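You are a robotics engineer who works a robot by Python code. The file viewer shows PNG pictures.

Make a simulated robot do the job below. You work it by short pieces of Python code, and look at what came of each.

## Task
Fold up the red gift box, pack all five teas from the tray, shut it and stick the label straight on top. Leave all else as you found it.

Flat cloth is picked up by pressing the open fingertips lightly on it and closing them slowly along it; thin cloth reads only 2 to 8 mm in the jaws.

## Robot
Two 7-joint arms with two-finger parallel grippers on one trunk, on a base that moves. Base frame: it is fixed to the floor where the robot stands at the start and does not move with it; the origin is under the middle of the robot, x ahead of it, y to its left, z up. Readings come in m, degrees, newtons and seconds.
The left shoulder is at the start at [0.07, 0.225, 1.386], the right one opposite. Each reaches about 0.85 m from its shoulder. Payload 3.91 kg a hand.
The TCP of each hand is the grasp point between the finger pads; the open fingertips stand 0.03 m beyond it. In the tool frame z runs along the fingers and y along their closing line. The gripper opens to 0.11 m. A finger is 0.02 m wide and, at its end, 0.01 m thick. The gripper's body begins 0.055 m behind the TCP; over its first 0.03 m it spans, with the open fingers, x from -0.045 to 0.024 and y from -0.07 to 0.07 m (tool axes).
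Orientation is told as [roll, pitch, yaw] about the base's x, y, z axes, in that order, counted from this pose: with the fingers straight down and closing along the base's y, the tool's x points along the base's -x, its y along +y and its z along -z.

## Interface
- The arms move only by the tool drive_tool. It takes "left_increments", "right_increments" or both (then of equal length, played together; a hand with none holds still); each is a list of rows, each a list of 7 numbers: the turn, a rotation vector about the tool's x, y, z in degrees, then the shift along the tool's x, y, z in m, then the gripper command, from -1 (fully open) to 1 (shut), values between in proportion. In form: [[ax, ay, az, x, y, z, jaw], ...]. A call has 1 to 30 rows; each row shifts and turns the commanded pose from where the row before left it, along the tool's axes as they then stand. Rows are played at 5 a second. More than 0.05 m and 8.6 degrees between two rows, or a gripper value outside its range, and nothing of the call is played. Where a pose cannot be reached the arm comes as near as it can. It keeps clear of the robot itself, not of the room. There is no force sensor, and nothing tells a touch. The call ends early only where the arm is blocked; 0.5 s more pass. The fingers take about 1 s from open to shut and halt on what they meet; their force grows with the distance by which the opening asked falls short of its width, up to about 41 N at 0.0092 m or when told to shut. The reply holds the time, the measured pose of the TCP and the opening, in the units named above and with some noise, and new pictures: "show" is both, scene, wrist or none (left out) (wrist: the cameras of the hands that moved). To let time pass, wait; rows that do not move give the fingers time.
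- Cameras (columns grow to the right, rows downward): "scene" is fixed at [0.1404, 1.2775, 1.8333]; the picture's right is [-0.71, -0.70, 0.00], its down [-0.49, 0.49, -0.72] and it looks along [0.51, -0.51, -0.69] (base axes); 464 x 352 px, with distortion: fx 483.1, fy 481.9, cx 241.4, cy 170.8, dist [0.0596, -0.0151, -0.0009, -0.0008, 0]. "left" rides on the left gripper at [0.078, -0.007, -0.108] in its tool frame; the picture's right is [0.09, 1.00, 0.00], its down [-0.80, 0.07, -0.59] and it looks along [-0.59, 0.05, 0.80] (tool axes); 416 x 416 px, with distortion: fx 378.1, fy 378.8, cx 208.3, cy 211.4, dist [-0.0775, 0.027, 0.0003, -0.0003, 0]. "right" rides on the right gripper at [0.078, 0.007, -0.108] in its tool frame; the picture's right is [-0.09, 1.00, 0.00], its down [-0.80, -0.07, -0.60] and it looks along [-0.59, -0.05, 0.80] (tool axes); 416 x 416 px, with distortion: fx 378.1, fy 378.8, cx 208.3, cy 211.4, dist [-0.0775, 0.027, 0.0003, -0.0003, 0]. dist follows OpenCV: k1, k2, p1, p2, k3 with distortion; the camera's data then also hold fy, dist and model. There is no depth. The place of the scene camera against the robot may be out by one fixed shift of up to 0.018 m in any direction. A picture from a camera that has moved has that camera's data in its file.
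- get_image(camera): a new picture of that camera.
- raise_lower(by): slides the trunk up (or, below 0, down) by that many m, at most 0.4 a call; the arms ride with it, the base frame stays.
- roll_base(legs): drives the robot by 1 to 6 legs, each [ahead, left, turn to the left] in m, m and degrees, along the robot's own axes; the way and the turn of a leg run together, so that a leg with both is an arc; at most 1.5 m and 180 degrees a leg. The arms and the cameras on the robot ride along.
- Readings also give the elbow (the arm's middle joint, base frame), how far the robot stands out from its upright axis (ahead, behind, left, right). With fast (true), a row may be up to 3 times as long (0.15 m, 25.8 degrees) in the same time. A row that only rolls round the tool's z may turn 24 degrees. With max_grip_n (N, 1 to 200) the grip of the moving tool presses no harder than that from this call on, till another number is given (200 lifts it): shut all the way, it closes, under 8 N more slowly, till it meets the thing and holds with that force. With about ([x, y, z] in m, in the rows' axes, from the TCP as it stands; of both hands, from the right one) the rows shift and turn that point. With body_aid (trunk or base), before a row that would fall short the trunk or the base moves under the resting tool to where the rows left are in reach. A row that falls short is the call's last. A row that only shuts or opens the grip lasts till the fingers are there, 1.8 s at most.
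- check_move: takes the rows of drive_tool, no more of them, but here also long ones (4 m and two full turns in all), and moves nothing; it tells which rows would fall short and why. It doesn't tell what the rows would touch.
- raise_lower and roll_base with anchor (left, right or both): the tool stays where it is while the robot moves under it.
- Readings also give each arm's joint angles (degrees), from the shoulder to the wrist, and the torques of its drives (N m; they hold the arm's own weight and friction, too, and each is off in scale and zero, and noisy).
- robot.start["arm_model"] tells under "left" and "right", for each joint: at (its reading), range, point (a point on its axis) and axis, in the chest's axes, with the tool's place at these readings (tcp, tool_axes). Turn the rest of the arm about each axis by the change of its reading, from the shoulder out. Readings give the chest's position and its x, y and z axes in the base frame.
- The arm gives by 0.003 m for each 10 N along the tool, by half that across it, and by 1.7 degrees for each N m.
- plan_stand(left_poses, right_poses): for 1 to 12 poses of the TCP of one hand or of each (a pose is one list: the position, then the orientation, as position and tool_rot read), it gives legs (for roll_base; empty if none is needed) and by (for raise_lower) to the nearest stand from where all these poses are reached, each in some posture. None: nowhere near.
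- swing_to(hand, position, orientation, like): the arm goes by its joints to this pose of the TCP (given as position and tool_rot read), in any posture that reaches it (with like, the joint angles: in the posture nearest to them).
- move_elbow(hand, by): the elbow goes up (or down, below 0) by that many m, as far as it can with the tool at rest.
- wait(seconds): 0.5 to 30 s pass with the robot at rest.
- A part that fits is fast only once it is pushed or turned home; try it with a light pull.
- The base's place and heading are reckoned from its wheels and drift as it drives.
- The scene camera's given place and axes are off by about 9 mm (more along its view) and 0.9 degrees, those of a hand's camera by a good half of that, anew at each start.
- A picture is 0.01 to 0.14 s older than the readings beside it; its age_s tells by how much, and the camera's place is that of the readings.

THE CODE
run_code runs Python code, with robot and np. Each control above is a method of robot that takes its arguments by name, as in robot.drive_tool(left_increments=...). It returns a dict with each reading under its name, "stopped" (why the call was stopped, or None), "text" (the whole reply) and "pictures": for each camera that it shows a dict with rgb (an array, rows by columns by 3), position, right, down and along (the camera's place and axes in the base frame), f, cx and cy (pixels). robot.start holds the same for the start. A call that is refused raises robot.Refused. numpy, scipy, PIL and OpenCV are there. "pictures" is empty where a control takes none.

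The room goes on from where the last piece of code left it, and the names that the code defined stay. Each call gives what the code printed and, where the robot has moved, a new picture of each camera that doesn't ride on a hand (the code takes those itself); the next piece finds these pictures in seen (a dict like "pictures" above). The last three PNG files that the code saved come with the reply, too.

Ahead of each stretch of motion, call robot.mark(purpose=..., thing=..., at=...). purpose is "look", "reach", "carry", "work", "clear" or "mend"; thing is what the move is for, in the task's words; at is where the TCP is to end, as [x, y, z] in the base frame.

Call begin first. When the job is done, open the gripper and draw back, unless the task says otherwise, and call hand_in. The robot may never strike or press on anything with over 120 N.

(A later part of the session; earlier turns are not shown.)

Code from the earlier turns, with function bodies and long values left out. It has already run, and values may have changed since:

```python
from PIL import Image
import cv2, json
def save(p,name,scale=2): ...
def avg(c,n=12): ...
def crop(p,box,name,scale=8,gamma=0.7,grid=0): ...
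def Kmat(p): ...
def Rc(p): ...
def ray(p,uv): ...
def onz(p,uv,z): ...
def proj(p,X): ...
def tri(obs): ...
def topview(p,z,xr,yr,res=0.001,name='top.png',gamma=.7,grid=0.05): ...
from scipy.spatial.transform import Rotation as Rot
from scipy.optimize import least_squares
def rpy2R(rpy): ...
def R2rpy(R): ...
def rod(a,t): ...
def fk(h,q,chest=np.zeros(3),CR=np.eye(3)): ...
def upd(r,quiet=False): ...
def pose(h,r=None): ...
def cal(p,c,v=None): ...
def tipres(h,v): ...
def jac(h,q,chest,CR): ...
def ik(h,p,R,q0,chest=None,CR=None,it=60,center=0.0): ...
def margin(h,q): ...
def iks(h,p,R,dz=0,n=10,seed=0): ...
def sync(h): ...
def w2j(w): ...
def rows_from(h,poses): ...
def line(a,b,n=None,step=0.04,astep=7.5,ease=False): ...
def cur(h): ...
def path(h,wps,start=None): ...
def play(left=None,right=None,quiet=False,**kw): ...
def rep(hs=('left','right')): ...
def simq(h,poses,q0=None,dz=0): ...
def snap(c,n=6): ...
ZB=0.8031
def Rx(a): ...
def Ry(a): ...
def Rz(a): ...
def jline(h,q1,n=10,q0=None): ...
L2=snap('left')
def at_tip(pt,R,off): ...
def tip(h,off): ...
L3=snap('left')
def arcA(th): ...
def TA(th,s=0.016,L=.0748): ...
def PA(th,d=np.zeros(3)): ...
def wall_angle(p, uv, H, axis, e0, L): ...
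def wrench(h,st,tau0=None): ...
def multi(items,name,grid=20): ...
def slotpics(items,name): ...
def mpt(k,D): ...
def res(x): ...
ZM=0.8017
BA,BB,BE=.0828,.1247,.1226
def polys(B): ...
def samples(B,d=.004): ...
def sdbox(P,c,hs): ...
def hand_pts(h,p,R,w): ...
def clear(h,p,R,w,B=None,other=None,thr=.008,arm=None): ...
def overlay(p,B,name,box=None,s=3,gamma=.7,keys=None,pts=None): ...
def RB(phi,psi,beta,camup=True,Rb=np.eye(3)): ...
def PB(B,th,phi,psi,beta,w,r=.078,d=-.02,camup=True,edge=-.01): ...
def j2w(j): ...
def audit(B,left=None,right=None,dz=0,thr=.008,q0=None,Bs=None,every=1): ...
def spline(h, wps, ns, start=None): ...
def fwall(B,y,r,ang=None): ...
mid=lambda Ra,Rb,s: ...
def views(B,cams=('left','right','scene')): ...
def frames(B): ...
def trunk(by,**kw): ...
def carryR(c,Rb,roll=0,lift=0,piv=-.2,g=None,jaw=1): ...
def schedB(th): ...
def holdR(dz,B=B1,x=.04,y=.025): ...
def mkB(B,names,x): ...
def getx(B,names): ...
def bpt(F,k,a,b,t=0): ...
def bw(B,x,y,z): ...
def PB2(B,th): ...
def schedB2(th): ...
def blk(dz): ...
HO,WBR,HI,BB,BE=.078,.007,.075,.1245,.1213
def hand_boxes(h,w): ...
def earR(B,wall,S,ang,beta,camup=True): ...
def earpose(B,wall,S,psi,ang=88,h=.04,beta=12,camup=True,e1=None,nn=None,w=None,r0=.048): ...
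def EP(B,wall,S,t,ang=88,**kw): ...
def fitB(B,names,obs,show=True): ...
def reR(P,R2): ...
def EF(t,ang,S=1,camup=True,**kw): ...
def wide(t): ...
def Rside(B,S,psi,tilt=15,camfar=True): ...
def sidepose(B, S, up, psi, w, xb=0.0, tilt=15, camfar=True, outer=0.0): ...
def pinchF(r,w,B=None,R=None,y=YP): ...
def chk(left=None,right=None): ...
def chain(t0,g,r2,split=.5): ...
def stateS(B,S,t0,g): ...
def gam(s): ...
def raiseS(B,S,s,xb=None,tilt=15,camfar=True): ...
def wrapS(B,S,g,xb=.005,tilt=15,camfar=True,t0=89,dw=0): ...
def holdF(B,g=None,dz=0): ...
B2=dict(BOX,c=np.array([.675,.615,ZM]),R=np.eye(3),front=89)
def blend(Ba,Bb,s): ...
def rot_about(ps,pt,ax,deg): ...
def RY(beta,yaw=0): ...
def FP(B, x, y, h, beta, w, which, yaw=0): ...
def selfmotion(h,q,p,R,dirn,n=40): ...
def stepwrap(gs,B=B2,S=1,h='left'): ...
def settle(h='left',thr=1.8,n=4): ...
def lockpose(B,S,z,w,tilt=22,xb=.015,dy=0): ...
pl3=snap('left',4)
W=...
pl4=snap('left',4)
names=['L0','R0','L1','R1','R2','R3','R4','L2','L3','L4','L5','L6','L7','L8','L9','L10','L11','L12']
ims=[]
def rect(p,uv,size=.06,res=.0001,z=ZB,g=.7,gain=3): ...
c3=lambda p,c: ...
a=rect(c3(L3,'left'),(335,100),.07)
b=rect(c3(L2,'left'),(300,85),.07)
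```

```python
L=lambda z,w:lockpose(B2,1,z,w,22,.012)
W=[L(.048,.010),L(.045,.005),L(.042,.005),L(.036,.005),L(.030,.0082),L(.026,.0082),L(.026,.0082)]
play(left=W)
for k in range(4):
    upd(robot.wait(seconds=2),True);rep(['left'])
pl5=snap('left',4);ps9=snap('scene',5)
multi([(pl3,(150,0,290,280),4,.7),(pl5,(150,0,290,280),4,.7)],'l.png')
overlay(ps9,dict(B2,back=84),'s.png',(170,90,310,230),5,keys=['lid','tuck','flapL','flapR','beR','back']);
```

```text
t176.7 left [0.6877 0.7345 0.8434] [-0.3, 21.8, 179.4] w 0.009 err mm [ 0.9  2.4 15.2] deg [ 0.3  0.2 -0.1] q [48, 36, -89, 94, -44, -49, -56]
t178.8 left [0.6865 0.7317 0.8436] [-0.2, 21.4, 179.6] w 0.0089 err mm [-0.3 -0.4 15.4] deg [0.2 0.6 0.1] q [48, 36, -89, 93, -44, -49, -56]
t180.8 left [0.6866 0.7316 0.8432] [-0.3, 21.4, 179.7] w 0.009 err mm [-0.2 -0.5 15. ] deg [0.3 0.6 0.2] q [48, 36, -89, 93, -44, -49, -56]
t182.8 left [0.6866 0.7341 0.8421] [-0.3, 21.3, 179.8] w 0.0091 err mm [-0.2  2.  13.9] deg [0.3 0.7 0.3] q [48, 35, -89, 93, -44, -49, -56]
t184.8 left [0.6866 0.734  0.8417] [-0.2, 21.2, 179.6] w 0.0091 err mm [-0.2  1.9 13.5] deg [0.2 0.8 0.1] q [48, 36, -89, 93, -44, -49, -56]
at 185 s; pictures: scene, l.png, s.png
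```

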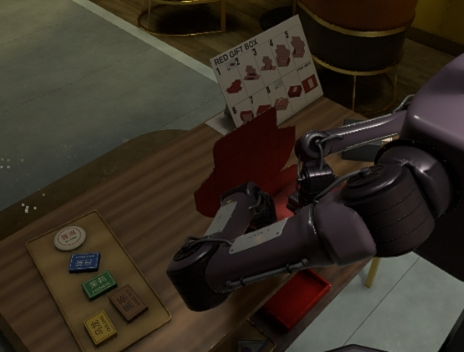

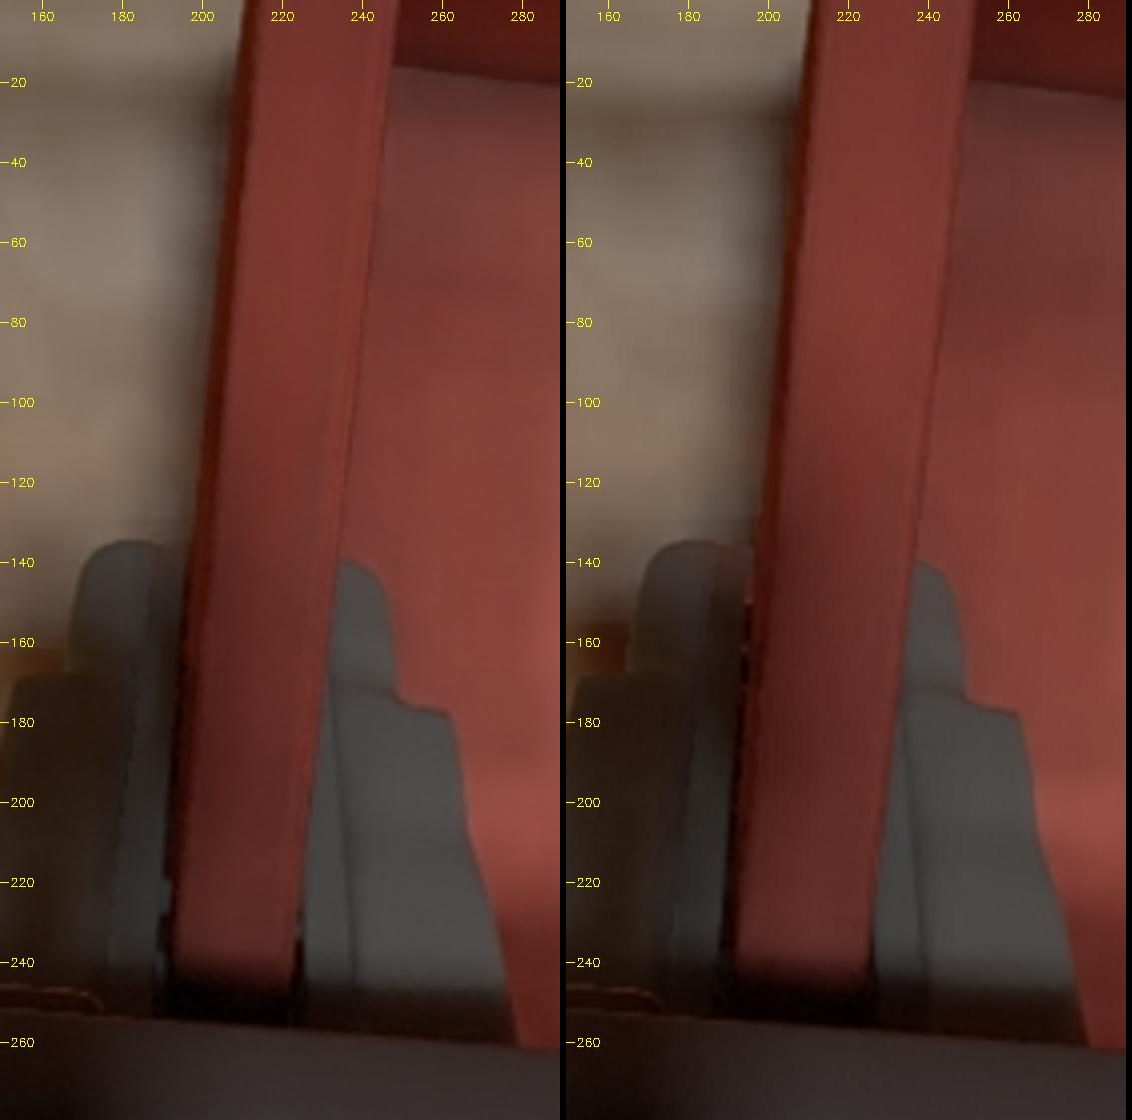

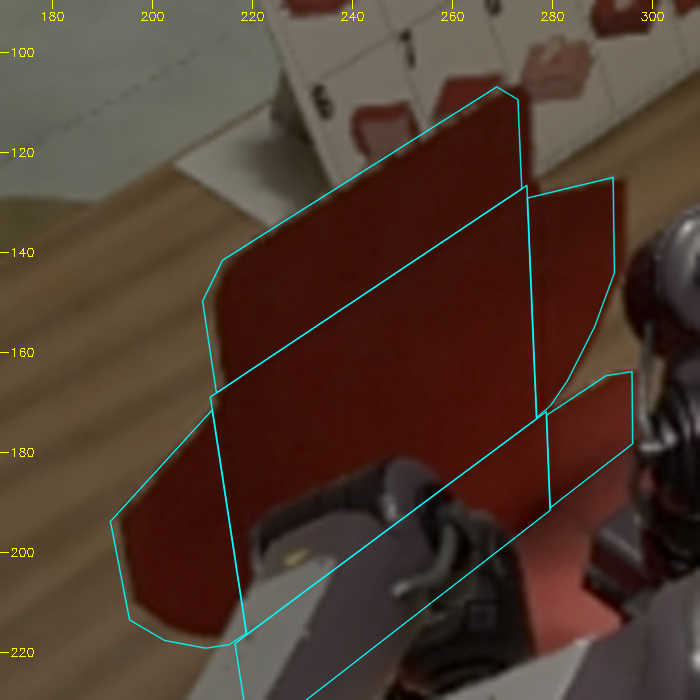

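```python
upd(robot.wait(seconds=2),True);rep(['left']);z1=pose('left')[0][2]
upd(robot.wait(seconds=1.5),True);rep(['left'])
W=[lockpose(B2,1,.028,.018,22,.012,-.002),lockpose(B2,1,.034,.018,22,.012,-.002),lockpose(B2,1,.044,.018,22,.012,-.003),lockpose(B2,1,.05,.018,20,.01,-.003)]
play(left=W)
pl6=snap('left',4)
multi([(pl4,(150,0,290,280),4,.7),(pl6,(150,0,290,280),4,.7)],'l.png')
```

```text
t186.8 left [0.6872 0.7327 0.8426] [-0.2, 21.1, 179.5] w 0.0091 err mm [ 0.4  0.6 14.4] deg [ 0.2  0.9 -0. ] q [48, 35, -89, 93, -44, -48, -56]
t188.3 left [0.6872 0.7326 0.8425] [-0.2, 21.0, 179.6] w 0.0091 err mm [ 0.4  0.5 14.3] deg [0.2 1.  0.1] q [48, 35, -89, 93, -45, -48, -56]
t189.5 left [0.6837 0.7294 0.8523] [-0.2, 20.1, 179.5] w 0.0183 err mm [-1.1  0.3  0.1] deg [ 0.2 -0.1 -0. ] q [48, 36, -87, 95, -49, -49, -53]
at 189 s; pictures: scene, l.png
```

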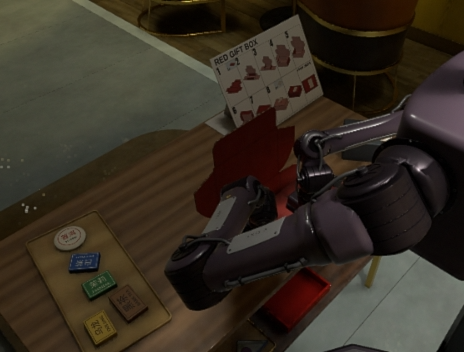

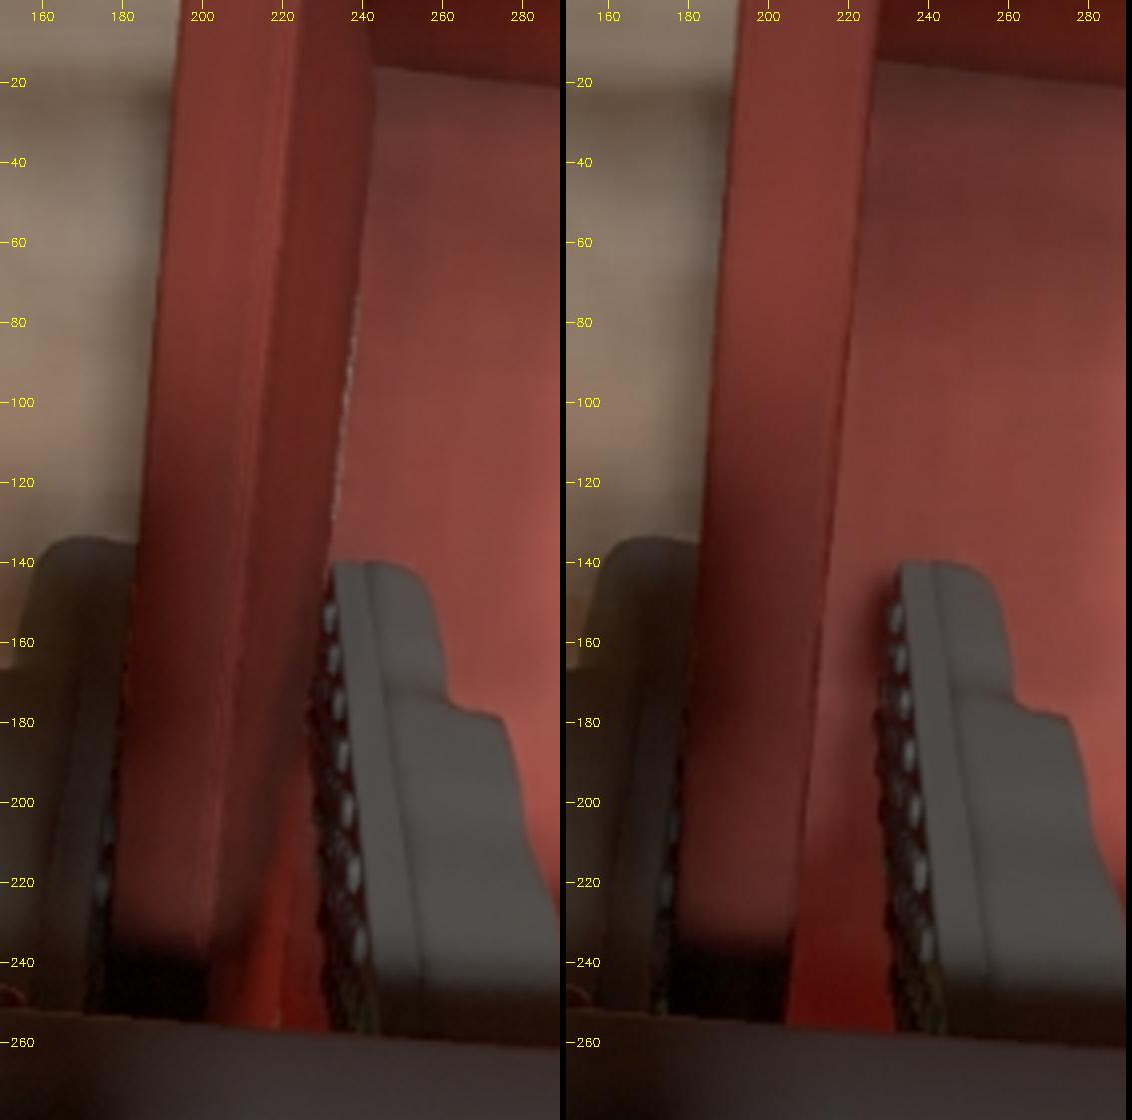

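```python
W=[lockpose(B2,1,.051,.026,18,.008,.003),lockpose(B2,1,.052,.03,15,.006,.005)]
play(left=W)
pl7=snap('left',4);ps10=snap('scene',5)
B4=dict(stateS(B2,1,90,180),back=85)
overlay(pl7,B4,'l.png',s=3,keys=['outL','brL','inL','floor'])
overlay(ps10,B4,'s.png',(170,90,310,230),5,keys=['lid','tuck','flapL','flapR','beR','back']);
```

```text
t190.6 left [0.6813 0.7361 0.8554] [-0.1, 15.0, 179.7] w 0.0305 err mm [ 0.4 -1.1  1.2] deg [ 0.1 -0.   0.1] q [48, 35, -84, 93, -58, -45, -49]
at 191 s; pictures: scene, l.png, s.png
```

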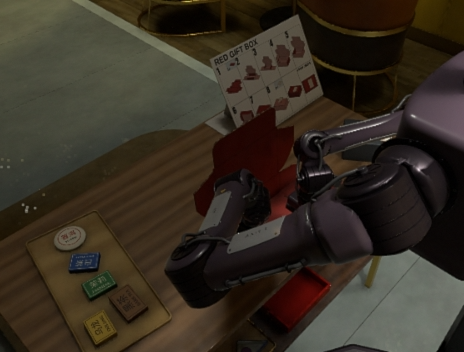

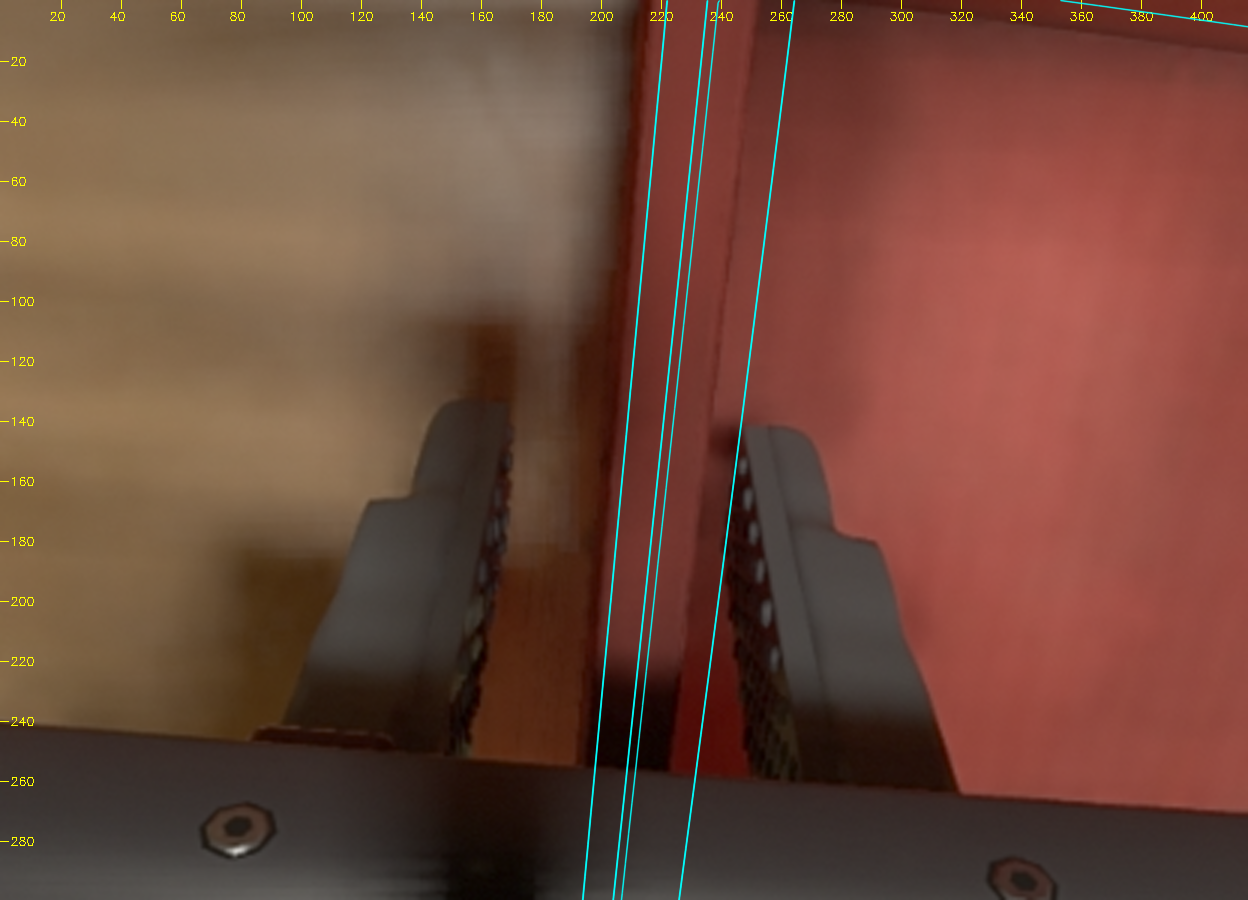

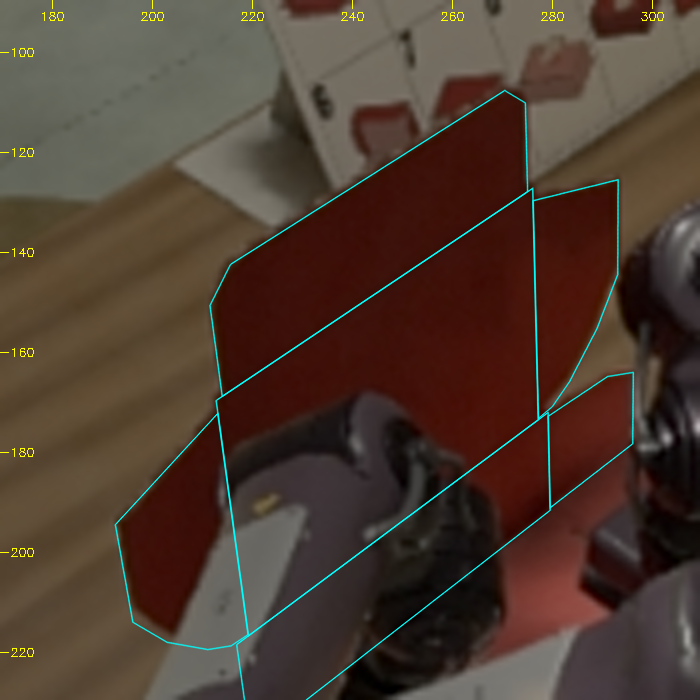

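```python
Ba=dict(stateS(B2,1,90,180),back=85,front=85,feL=90,beL=90,c=np.array([.674,.6133,ZM]),R=Rz(-.4))
B5=dict(Ba,c=np.array([.674,.7033,ZM]),R=Rz(0))
def holdL(B,w=.002,dz=0): return lockpose(B,1,.0525+dz,w,15,.006,0)
ss=[.12,.36,.64,.88,1]
TL0=[holdL(Ba,.016),holdL(Ba)]
TL1=[holdL(blend(Ba,B5,s)) for s in ss]+[holdL(B5,dz=-.003)]
c0=cur('right');TR0=[(c0[0]+[-.001,0,0],c0[1],w2j(.014)),(c0[0]+[-.001,0,0],c0[1],w2j(.018))]
W=[FP(blend(Ba,B5,.36),-BA-.013,-.075,.035,82,.02,-1),FP(blend(Ba,B5,.88),-BA-.017,-.140,.042,68,.03,-1),FP(B5,-BA-.013,-.171,.046,57,.04,-1),
   FP(B5,-BA+.024,-.166,.046,55,.04,-1),FP(B5,-BA+.042,-.143,.046,55,.04,-1),FP(B5,-BA+.048,-.120,.046,55,.04,-1),FP(B5,-BA+.050,-.094,.046,55,.04,-1)]
TR1=spline('right',W,[2,2,2,2,1,1,2],start=TR0[-1])
W2=[FP(B5,-BA+.066,-.15,.058,58,.05,-1),FP(B5,-BA+.075,-.202,.075,58,.09,-1)]
TR2=spline('right',W2,[2,2],start=TR1[-1])
Bs=[Ba,Ba]+[blend(Ba,B5,s) for s in ss]+[dict(B5,feR=a) for a in (0,15,35,62,88,103,120,100,70,60,60)]
TL=TL0+TL1;TR=TR0+TR1+TR2
audit(B5,right=TR,Bs=Bs,thr=.005);print(len(TR));print(chk(TL,TR))
print([s[0].round().astype(int).tolist() for s in simq('left',TL)][-1])
```

```text
0 right e0.000 [38, 22, -74, 91, -80, -49, 59] [(0, 'f+2', 'front'), (2, 'f+', 'front')]
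1 right e0.000 [42, 22, -79, 92, -78, -46, 61] [(2, 'f+2', 'front'), (4, 'f+', 'front')]
2 right e0.000  [(4, 'f+2', 'front')]
8 right e0.000  [(5, 'f+', 'feR')]
9 right e0.000  [(2, 'f+', 'feR')]
10 right e0.000  [(-1, 'f+', 'feR')]
11 right e0.000  [(-3, 'f+', 'feR')]
12 right e0.000  [(-5, 'f+', 'feR')]
13 right e0.000  [(-2, 'f+', 'feR')]
15 right e0.000  [(2, 'f+', 'feR')]
18
every row is in reach
True
[44, 49, -80, 97, -50, -39, -61]
at 191 s; pictures: scene
```

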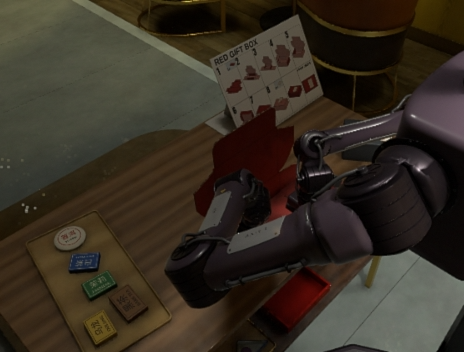

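```python
robot.mark(purpose='work',thing='right front ear of the gift box',at=TR1[-1][0].round(3).tolist())
play(left=TL,right=TR)
V=views(dict(B5,feR=58),('right','scene'))
```

```text
t195.9 left [0.6804 0.8259 0.8552] [0.1, 15.2, -179.9] w 0.0086 err mm [0.4 1.4 4. ] deg [-0.1 -0.2  0.1] q [48, 49, -84, 98, -50, -39, -59]
t195.9 right [0.7096 0.477  0.8947] [-0.1, -31.9, 90.3] w 0.0899 err mm [-1.6  0.1 -2.1] deg [-0.1 -0.1  0.2] q [42, 46, -63, 84, -61, 0, 23]
at 196 s; pictures: scene, r.png, s.png
```

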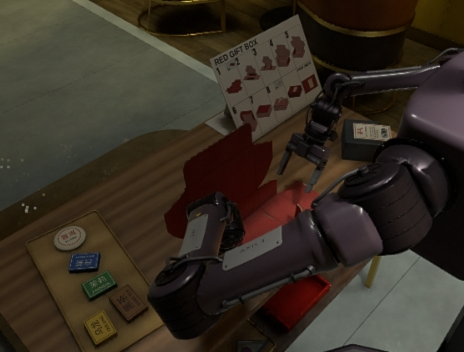

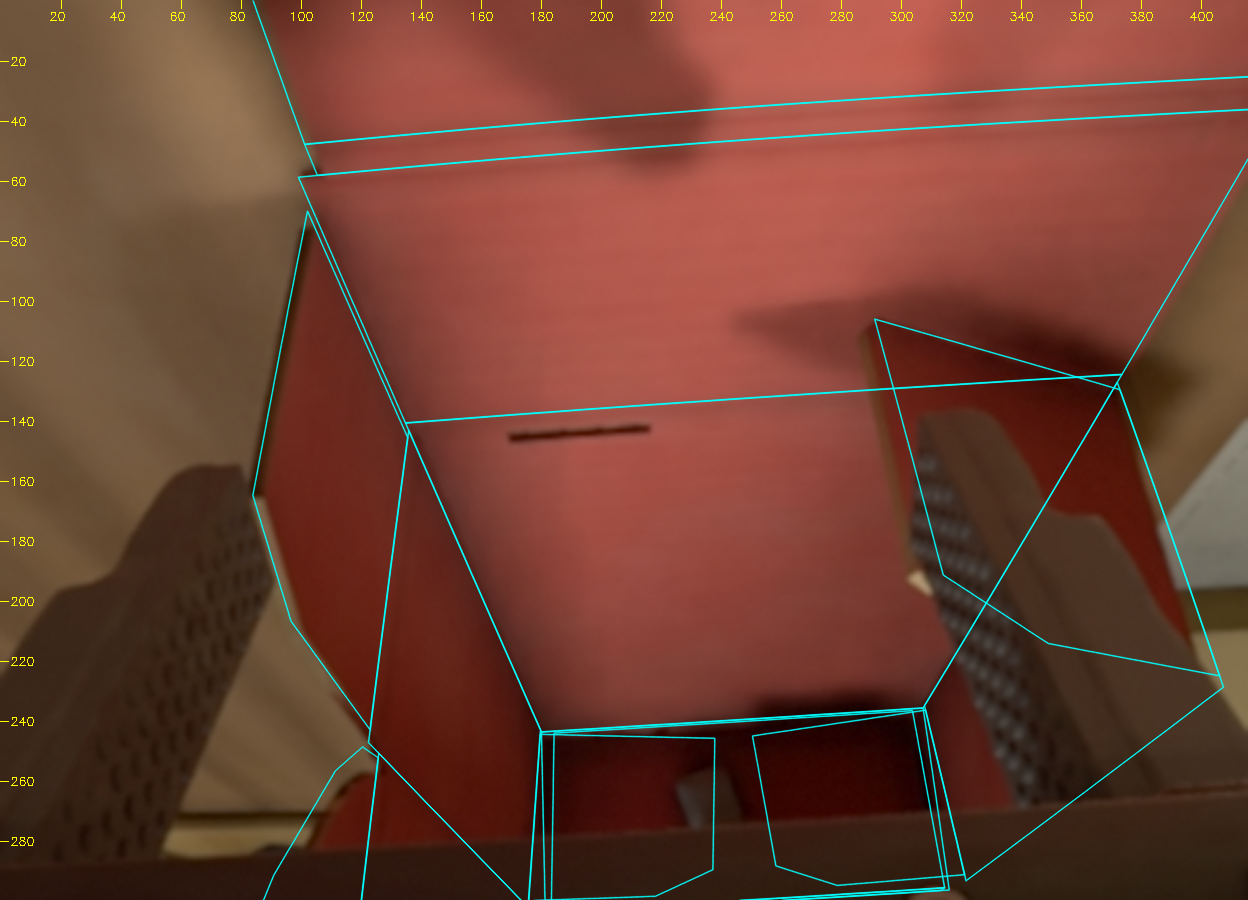

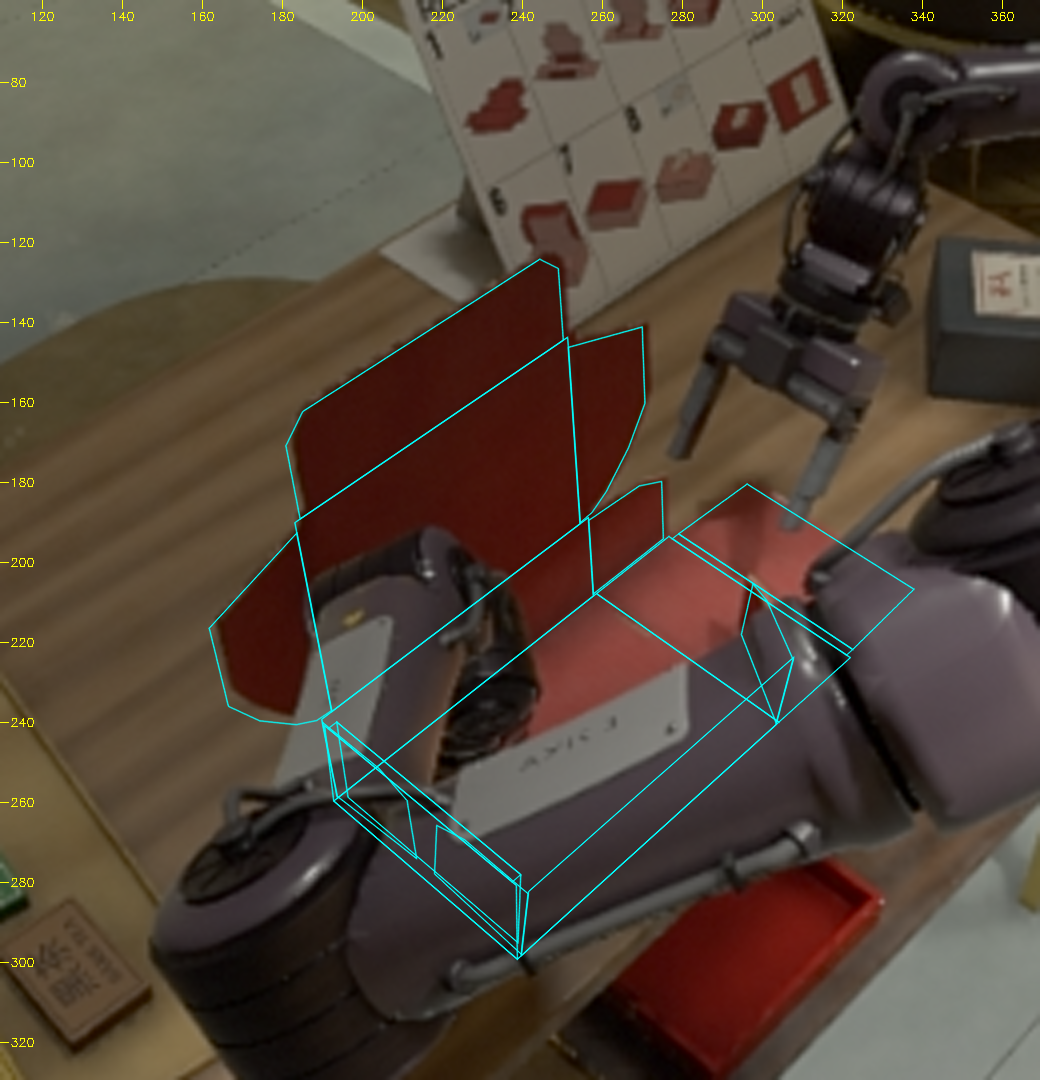

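```python
B5['c']=np.array([.674,.7043,ZM])
W=[FP(B5,BA+.019,-.196,.062,55,.11,1),FP(B5,BA+.016,-.175,.046,52,.11,1),FP(B5,BA-.010,-.172,.046,52,.11,1),FP(B5,0,-.163,.046,52,.108,0),FP(B5,0,-.13,.046,52,.096,0),FP(B5,0,-.098,.046,52,.09,0),FP(B5,0,-.083,.046,52,.09,0)]
T=spline('right',W,[2,2,2,2,2,2,2])
ea=[(62,0)]*4+[(62,3),(62,15),(62,27),(62,38),(62,55),(80,80),(105,105),(126,126),(135,135),(140,140)]
audit(B5,right=T,Bs=[dict(B5,feR=a,beR=b) for a,b in ea],thr=.005)
if chk(right=T):
    robot.mark(purpose='work',thing='right ears of the gift box',at=T[-1][0].round(3).tolist())
    play(right=T);rep(['left'])
    V=views(dict(B5,feR=140,beR=140),('right','scene'))
```

```text
4 right e0.000  [(2, 'f-', 'beR'), (3, 'f-2', 'beR')]
5 right e0.000  [(-1, 'f-', 'beR'), (2, 'f-2', 'beR')]
6 right e0.000  [(-2, 'f-', 'beR'), (3, 'f-2', 'beR')]
7 right e0.000  [(0, 'f-', 'beR')]
8 right e0.000  [(1, 'f-', 'beR')]
9 right e0.000  [(1, 'f+', 'feR'), (1, 'f-', 'beR')]
10 right e0.000  [(0, 'f+', 'feR'), (0, 'f-', 'beR')]
11 right e0.000  [(0, 'f+', 'feR'), (0, 'f-', 'beR')]
12 right e0.000  [(-1, 'f+', 'feR'), (-1, 'f-', 'beR')]
13 right e0.000  [(0, 'f+', 'feR'), (0, 'f-', 'beR')]
every row is in reach
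t199.2 right [0.6727 0.595  0.8659] [-0.2, -37.7, 90.4] w 0.0898 err mm [-1.3  0.   0.7] deg [-0.3 -0.2  0.3] q [36, 36, -66, 85, -51, -7, 26]
t199.2 left [0.6802 0.8263 0.8538] [-0.1, 15.4, 180.0] w 0.0086 err mm [0.2 1.8 2.6] deg [ 0.1 -0.4  0. ] q [48, 49, -84, 98, -50, -39, -59]
at 199 s; pictures: scene, r.png, s.png
```

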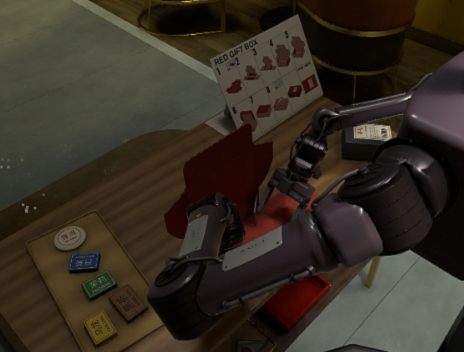

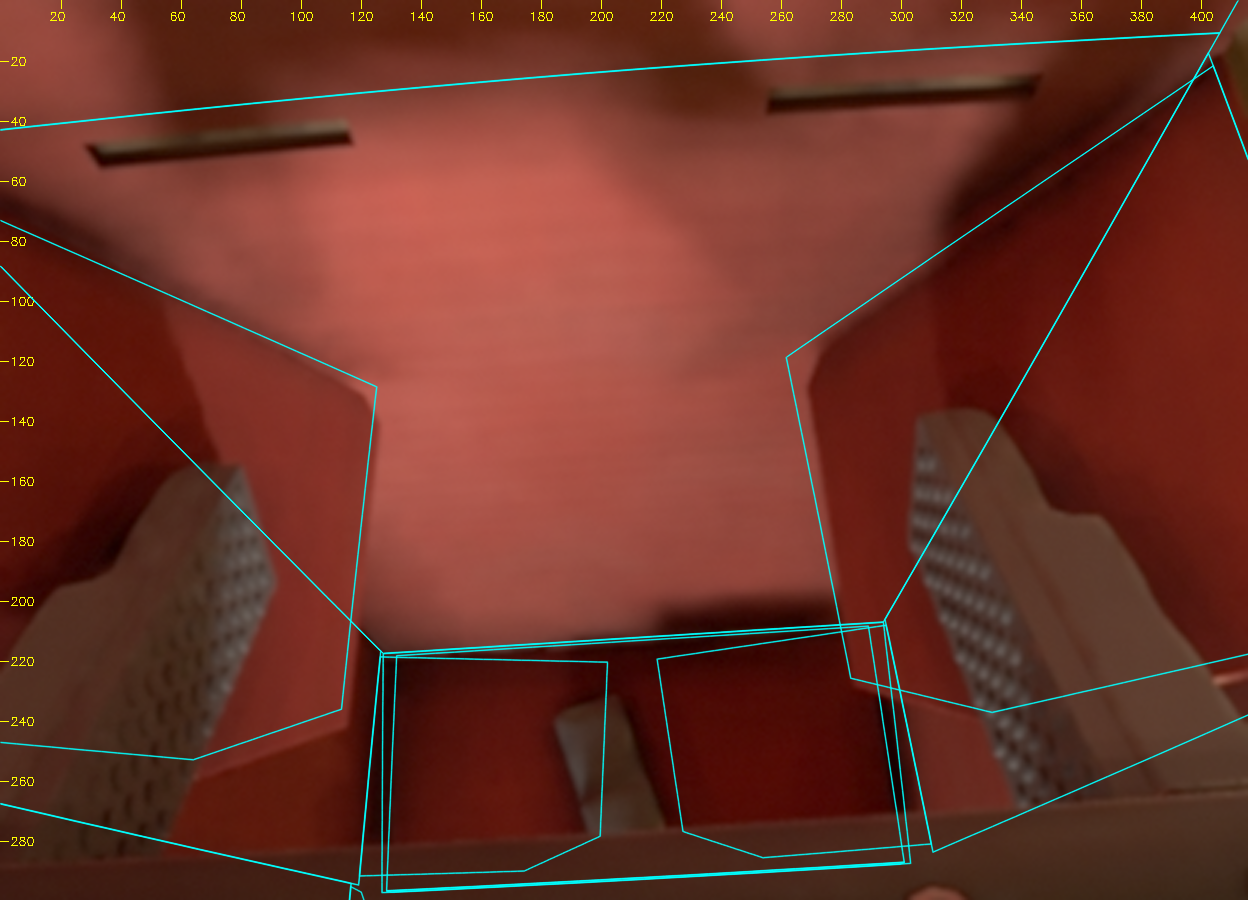

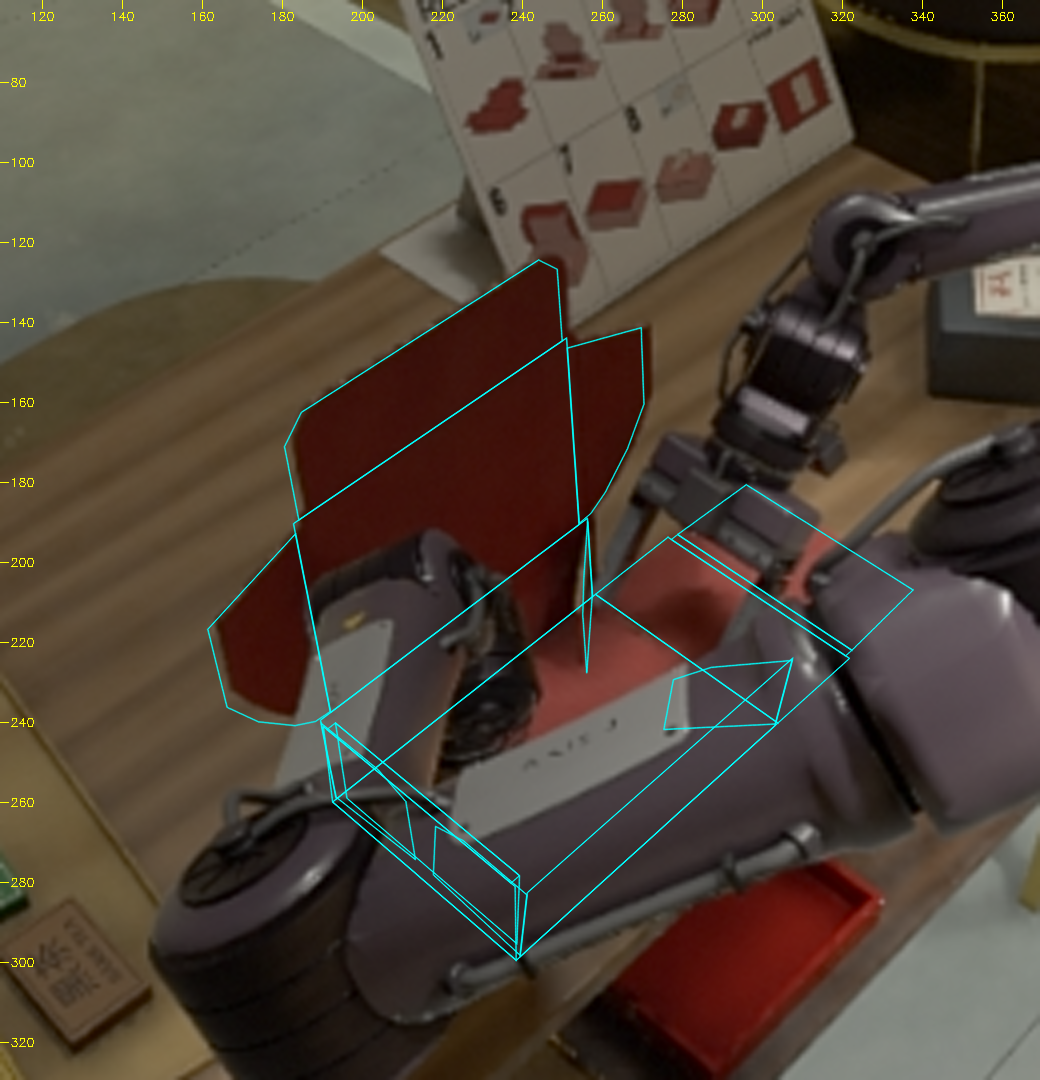

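```python
upd(robot.wait(seconds=15),True)
B5=dict(B5,feR=86,beR=86)
def rollB(B,a):
    pv=bw(B,0,BB+.0012,-.0012);Q=Rot.from_rotvec(B['R'][:,0]*np.radians(-a)).as_matrix()
    return dict(B,c=pv+Q@(B['c']-pv),R=Q@B['R'])
AL=8;Br=rollB(B5,AL)
ins=raiseS(Br,-1,0);ins=(ins[0]-Br['R'][:,2]*.006,ins[1],ins[2])
pre=(ins[0]-Br['R'][:,1]*.038,ins[1],ins[2])
print(pre[0].round(3),np.round(R2rpy(pre[1]),1),np.degrees(Rot.from_matrix(cur('right')[1].T@pre[1]).as_rotvec()).round())
c0=cur('right')
w1=FP(B5,0,-.16,.052,52,.085,0)
w2=(np.array([.655,.45,.925]),mid(c0[1],pre[1],.4),w2j(.05));w3=(np.array([.625,.375,.905]),mid(c0[1],pre[1],.8),w2j(.015))
TR=spline('right',[w1,w2,w3,pre],[3,5,5,3])
al=np.r_[0,0,0,0,0,0,0,.5,1.5,3,4.5,6,7.2,7.8,8,8]
Bs=[rollB(B5,a) for a in al]
Bs[0]=dict(B5,feR=125,beR=125);Bs[1]=dict(B5,feR=95,beR=95)
TL=[holdL(b,dz=-.002) for b in Bs]
qq=audit(B5,left=None,right=TR,Bs=Bs,thr=.012);print(qq);print(chk(TL,TR))
ss=[0,4,9,14,19,25,32,40,48,56,64,72,80,88]
aa=[8,7,5.4,3.6,1.8,.4,0,0,0,0,0,0,0,0]
Bs2=[stateS(rollB(B5,a),-1,s,gam(s)) for s,a in zip(ss,aa)]
TR2=[raiseS(b,-1,s) for b,s in zip(Bs2,ss)]
qq=audit(B5,right=TR2,Bs=Bs2,thr=.006,q0=qq);print(qq)
gs=[56,67,80,93,105,118,130,143,156,168,180]
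audit(B5,right=[wrapS(B5,-1,g) for g in gs],Bs=[stateS(B5,-1,89,g) for g in gs],thr=-.003,q0=qq)
```

```text
[0.616 0.37  0.85 ] [-57.9   8.1 167.3] [ 26.  -3. -86.]
0 right e0.000  [(10, 'f+', 'feR'), (10, 'f-', 'beR')]
{'right': array([ 19.61345399,  68.09169208, -71.97204951,  86.5956563 ,
       -13.25777134,  35.12852896, -71.30948515])}
every row is in reach
True
0 right e0.000  [(0, 'f-2', 'inR'), (2, 'f-', 'inR')]
1 right e0.000  [(1, 'f-2', 'inR'), (2, 'f-', 'inR')]
2 right e0.000  [(1, 'f-', 'inR'), (1, 'f-2', 'inR')]
3 right e0.000  [(1, 'f-', 'inR'), (3, 'f-2', 'inR')]
4 right e0.000  [(0, 'f-', 'inR'), (4, 'f-2', 'inR')]
5 right e0.000  [(-1, 'f-', 'inR'), (5, 'f-2', 'inR')]
6 right e0.000  [(-1, 'f-', 'inR')]
7 right e0.000  [(-1, 'f-', 'inR')]
8 right e0.000  [(-1, 'f-', 'inR')]
9 right e0.000  [(-1, 'f-', 'inR')]
10 right e0.000  [(-2, 'f-', 'inR')]
11 right e0.000  [(-2, 'f-', 'inR')]
12 right e0.000  [(-2, 'f-', 'inR')]
13 right e0.000  [(-1, 'f-', 'inR'), (0, 'f+', 'outR'), (2, 'f+', 'beR'), (4, 'f+', 'feR')]
{'right': array([ 23.04095849,  47.24749641, -66.354809  ,  89.22055219,
       -17.50162944,  20.60844798, -66.59626335])}
at 214 s; pictures: scene
```

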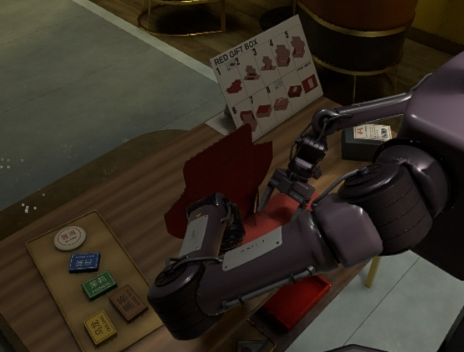

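```python
robot.mark(purpose='reach',thing='right side wall of the gift box',at=pre[0].round(3).tolist())
play(left=TL,right=TR)
V=views(Br,('right','scene'))
```

```text
t218.6 left [0.6798 0.8325 0.8543] [7.7, 15.3, -178.0] w 0.0086 err mm [-0.2 -0.2  2. ] deg [ 0.6 -0.4  0. ] q [46, 54, -83, 99, -43, -30, -64]
t218.6 right [0.6164 0.3715 0.851 ] [-58.0, 8.5, 167.4] w 0.0042 err mm [0.2 1.6 0.6] deg [ 0.  -0.4  0.1] q [18, 68, -71, 87, -12, 35, -72]
at 219 s; pictures: scene, r.png, s.png
```

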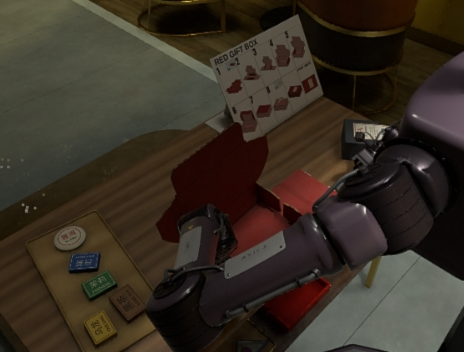

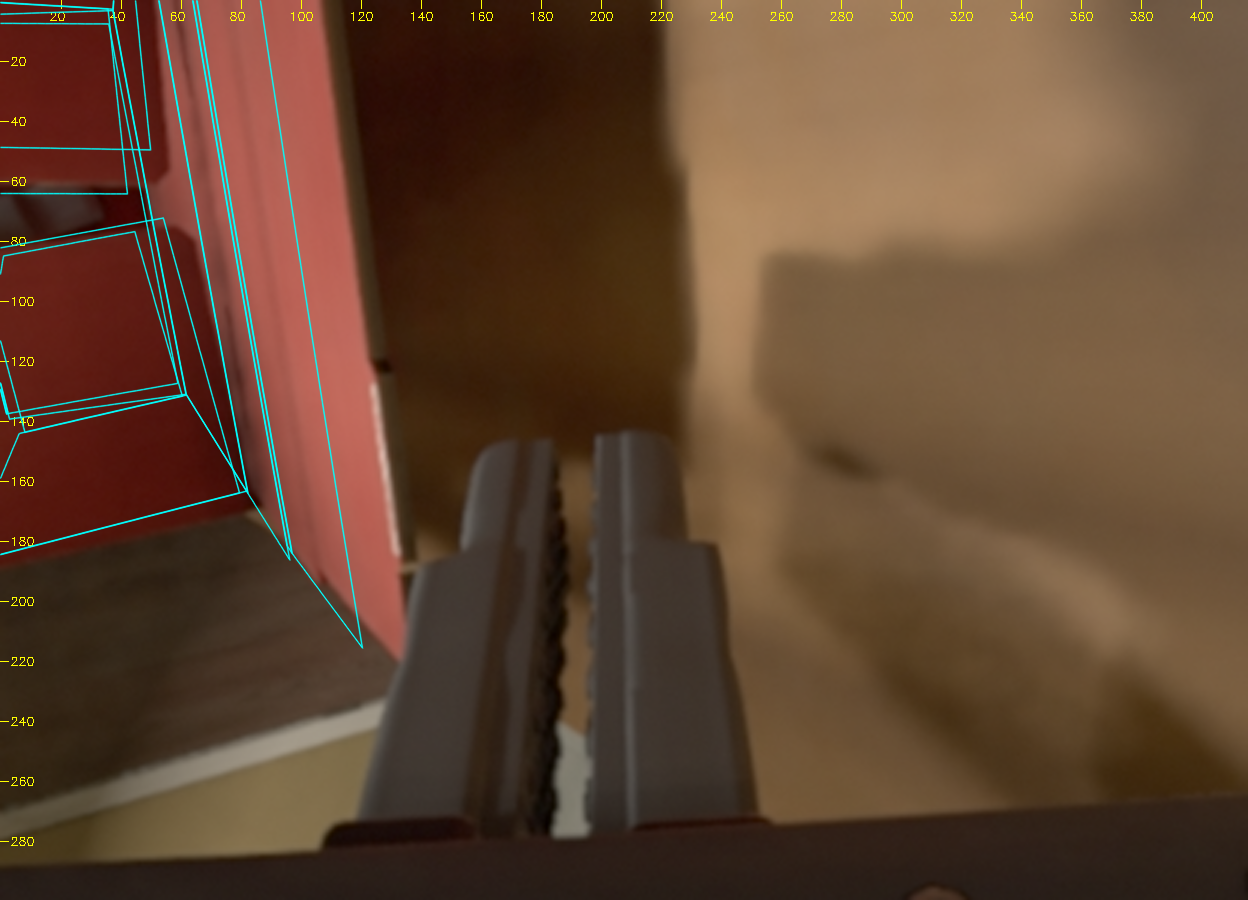

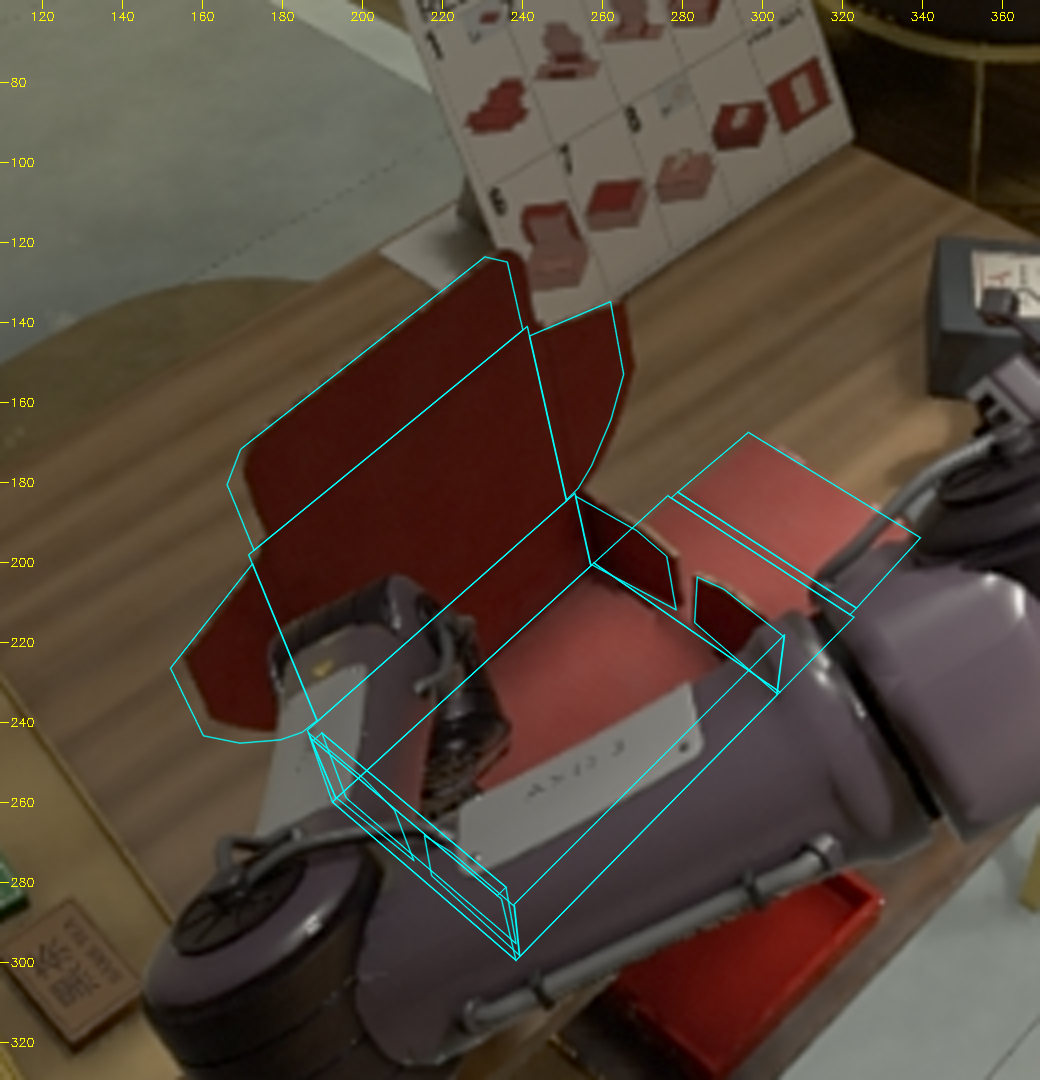

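```python
pr=V['right']
def fitroll():
    def res(x):
        Bx=dict(rollB(B5,x[0]),outR=x[1],brR=x[1]/3,inR=x[1]/3);F=frames(Bx);r=[]
        for key,uv in [(('inR',(HI+.0035,-.07),(HI+.0035,.07)),(125,127)),(('inR',(HI+.0035,-.07),(HI+.0035,.07)),(133.5,185)),(('outR',(HO,-.07),(HO,.07)),(78,60)),(('outR',(HO,-.07),(HO,.07)),(95,150))]:
            k,(a0,b0),(a1,b1)=key;o=pr['position'];n=np.cross(bpt(F,k,a0,b0)-o,bpt(F,k,a1,b1)-o);n/=np.linalg.norm(n);r+=[float(n@ray(pr,uv))*pr['f']]
        r+=list(proj(pr,bpt(F,'floor',0,-BB))-[86,168])
        return np.array(r)
    s=least_squares(res,[7,-1]);print(s.x,s.fun.round(1));return s.x
x=fitroll();Bx=dict(rollB(B5,x[0]),outR=x[1],brR=x[1]/3,inR=x[1]/3)
print('edge',bpt(frames(Bx),'inR',HI+.0035,-.05),'model',bpt(frames(Br),'inR',HI+.0035,-.05))
p,R=pose('right');print('upper finger back tip',p+R@[0,.012,.03],p+R@[0,-.012,.03])
overlay(pr,Bx,'r.png',(0,0,260,280),s=4);
```

```text
[ 7.70703271 -1.41988537] [ 0.2  0.3 -1.8 -0.2 -2.5 -4.5]
edge [0.624      0.41956695 0.85180032] model [0.624      0.42049311 0.85926423]
upper finger back tip [0.62432389 0.38928212 0.82521225] [0.62416231 0.40235015 0.84534184]
at 219 s; pictures: r.png
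```

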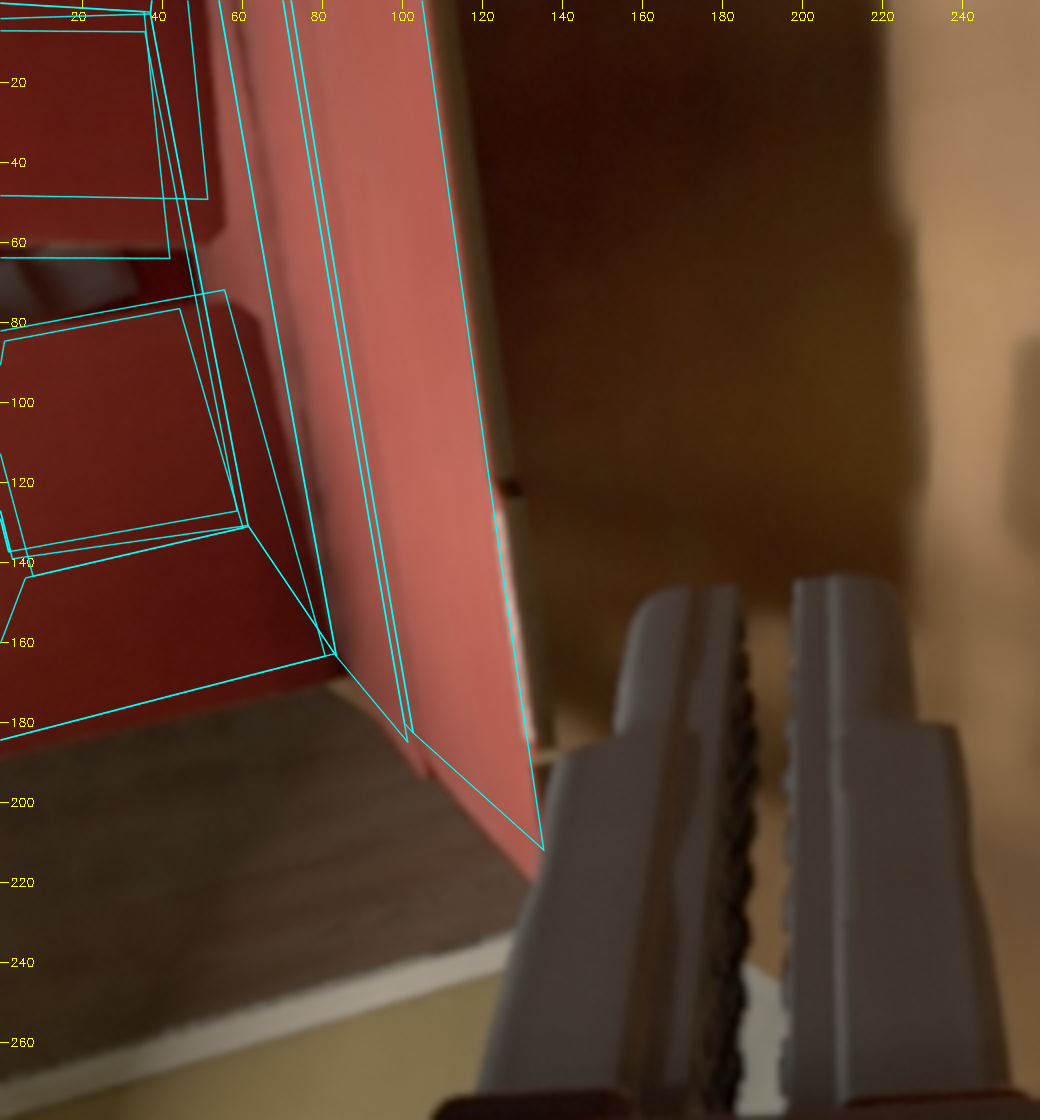

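```python
ins2=(ins[0]-Br['R'][:,2]*.004,ins[1],ins[2]);half=((pre[0]+ins2[0])/2-Br['R'][:,2]*.002,ins[1],ins[2])
TRx=[half,ins2]+TR2[1:]
TLx=[holdL(Br,dz=-.002)]*2+[holdL(rollB(B5,a),dz=-.002) for a in aa[1:]]
audit(Br,right=TRx[:2],thr=.008)
if chk(TLx,TRx):
    robot.mark(purpose='work',thing='right side wall of the gift box',at=TRx[-1][0].round(3).tolist())
    play(left=TLx,right=TRx)
    V=views(stateS(dict(B5,feR=90,beR=90),-1,88,45),('right','scene'))
```

```text
1 right e0.000  [(6, 'f-2', 'inR')]
every row is in reach
t222.0 left [0.6804 0.8266 0.8534] [-0.3, 15.6, -179.9] w 0.0086 err mm [0.4 1.1 1.2] deg [ 0.3 -0.6  0.2] q [48, 49, -84, 98, -50, -39, -59]
t222.0 right [0.671  0.5675 0.8923] [-67.4, 6.1, 166.3] w 0.0968 err mm [-0.2 -1.   0.6] deg [-0.4 -0.2  0.1] q [26, 49, -72, 90, -14, 21, -64]
at 222 s; pictures: scene, r.png, s.png
```

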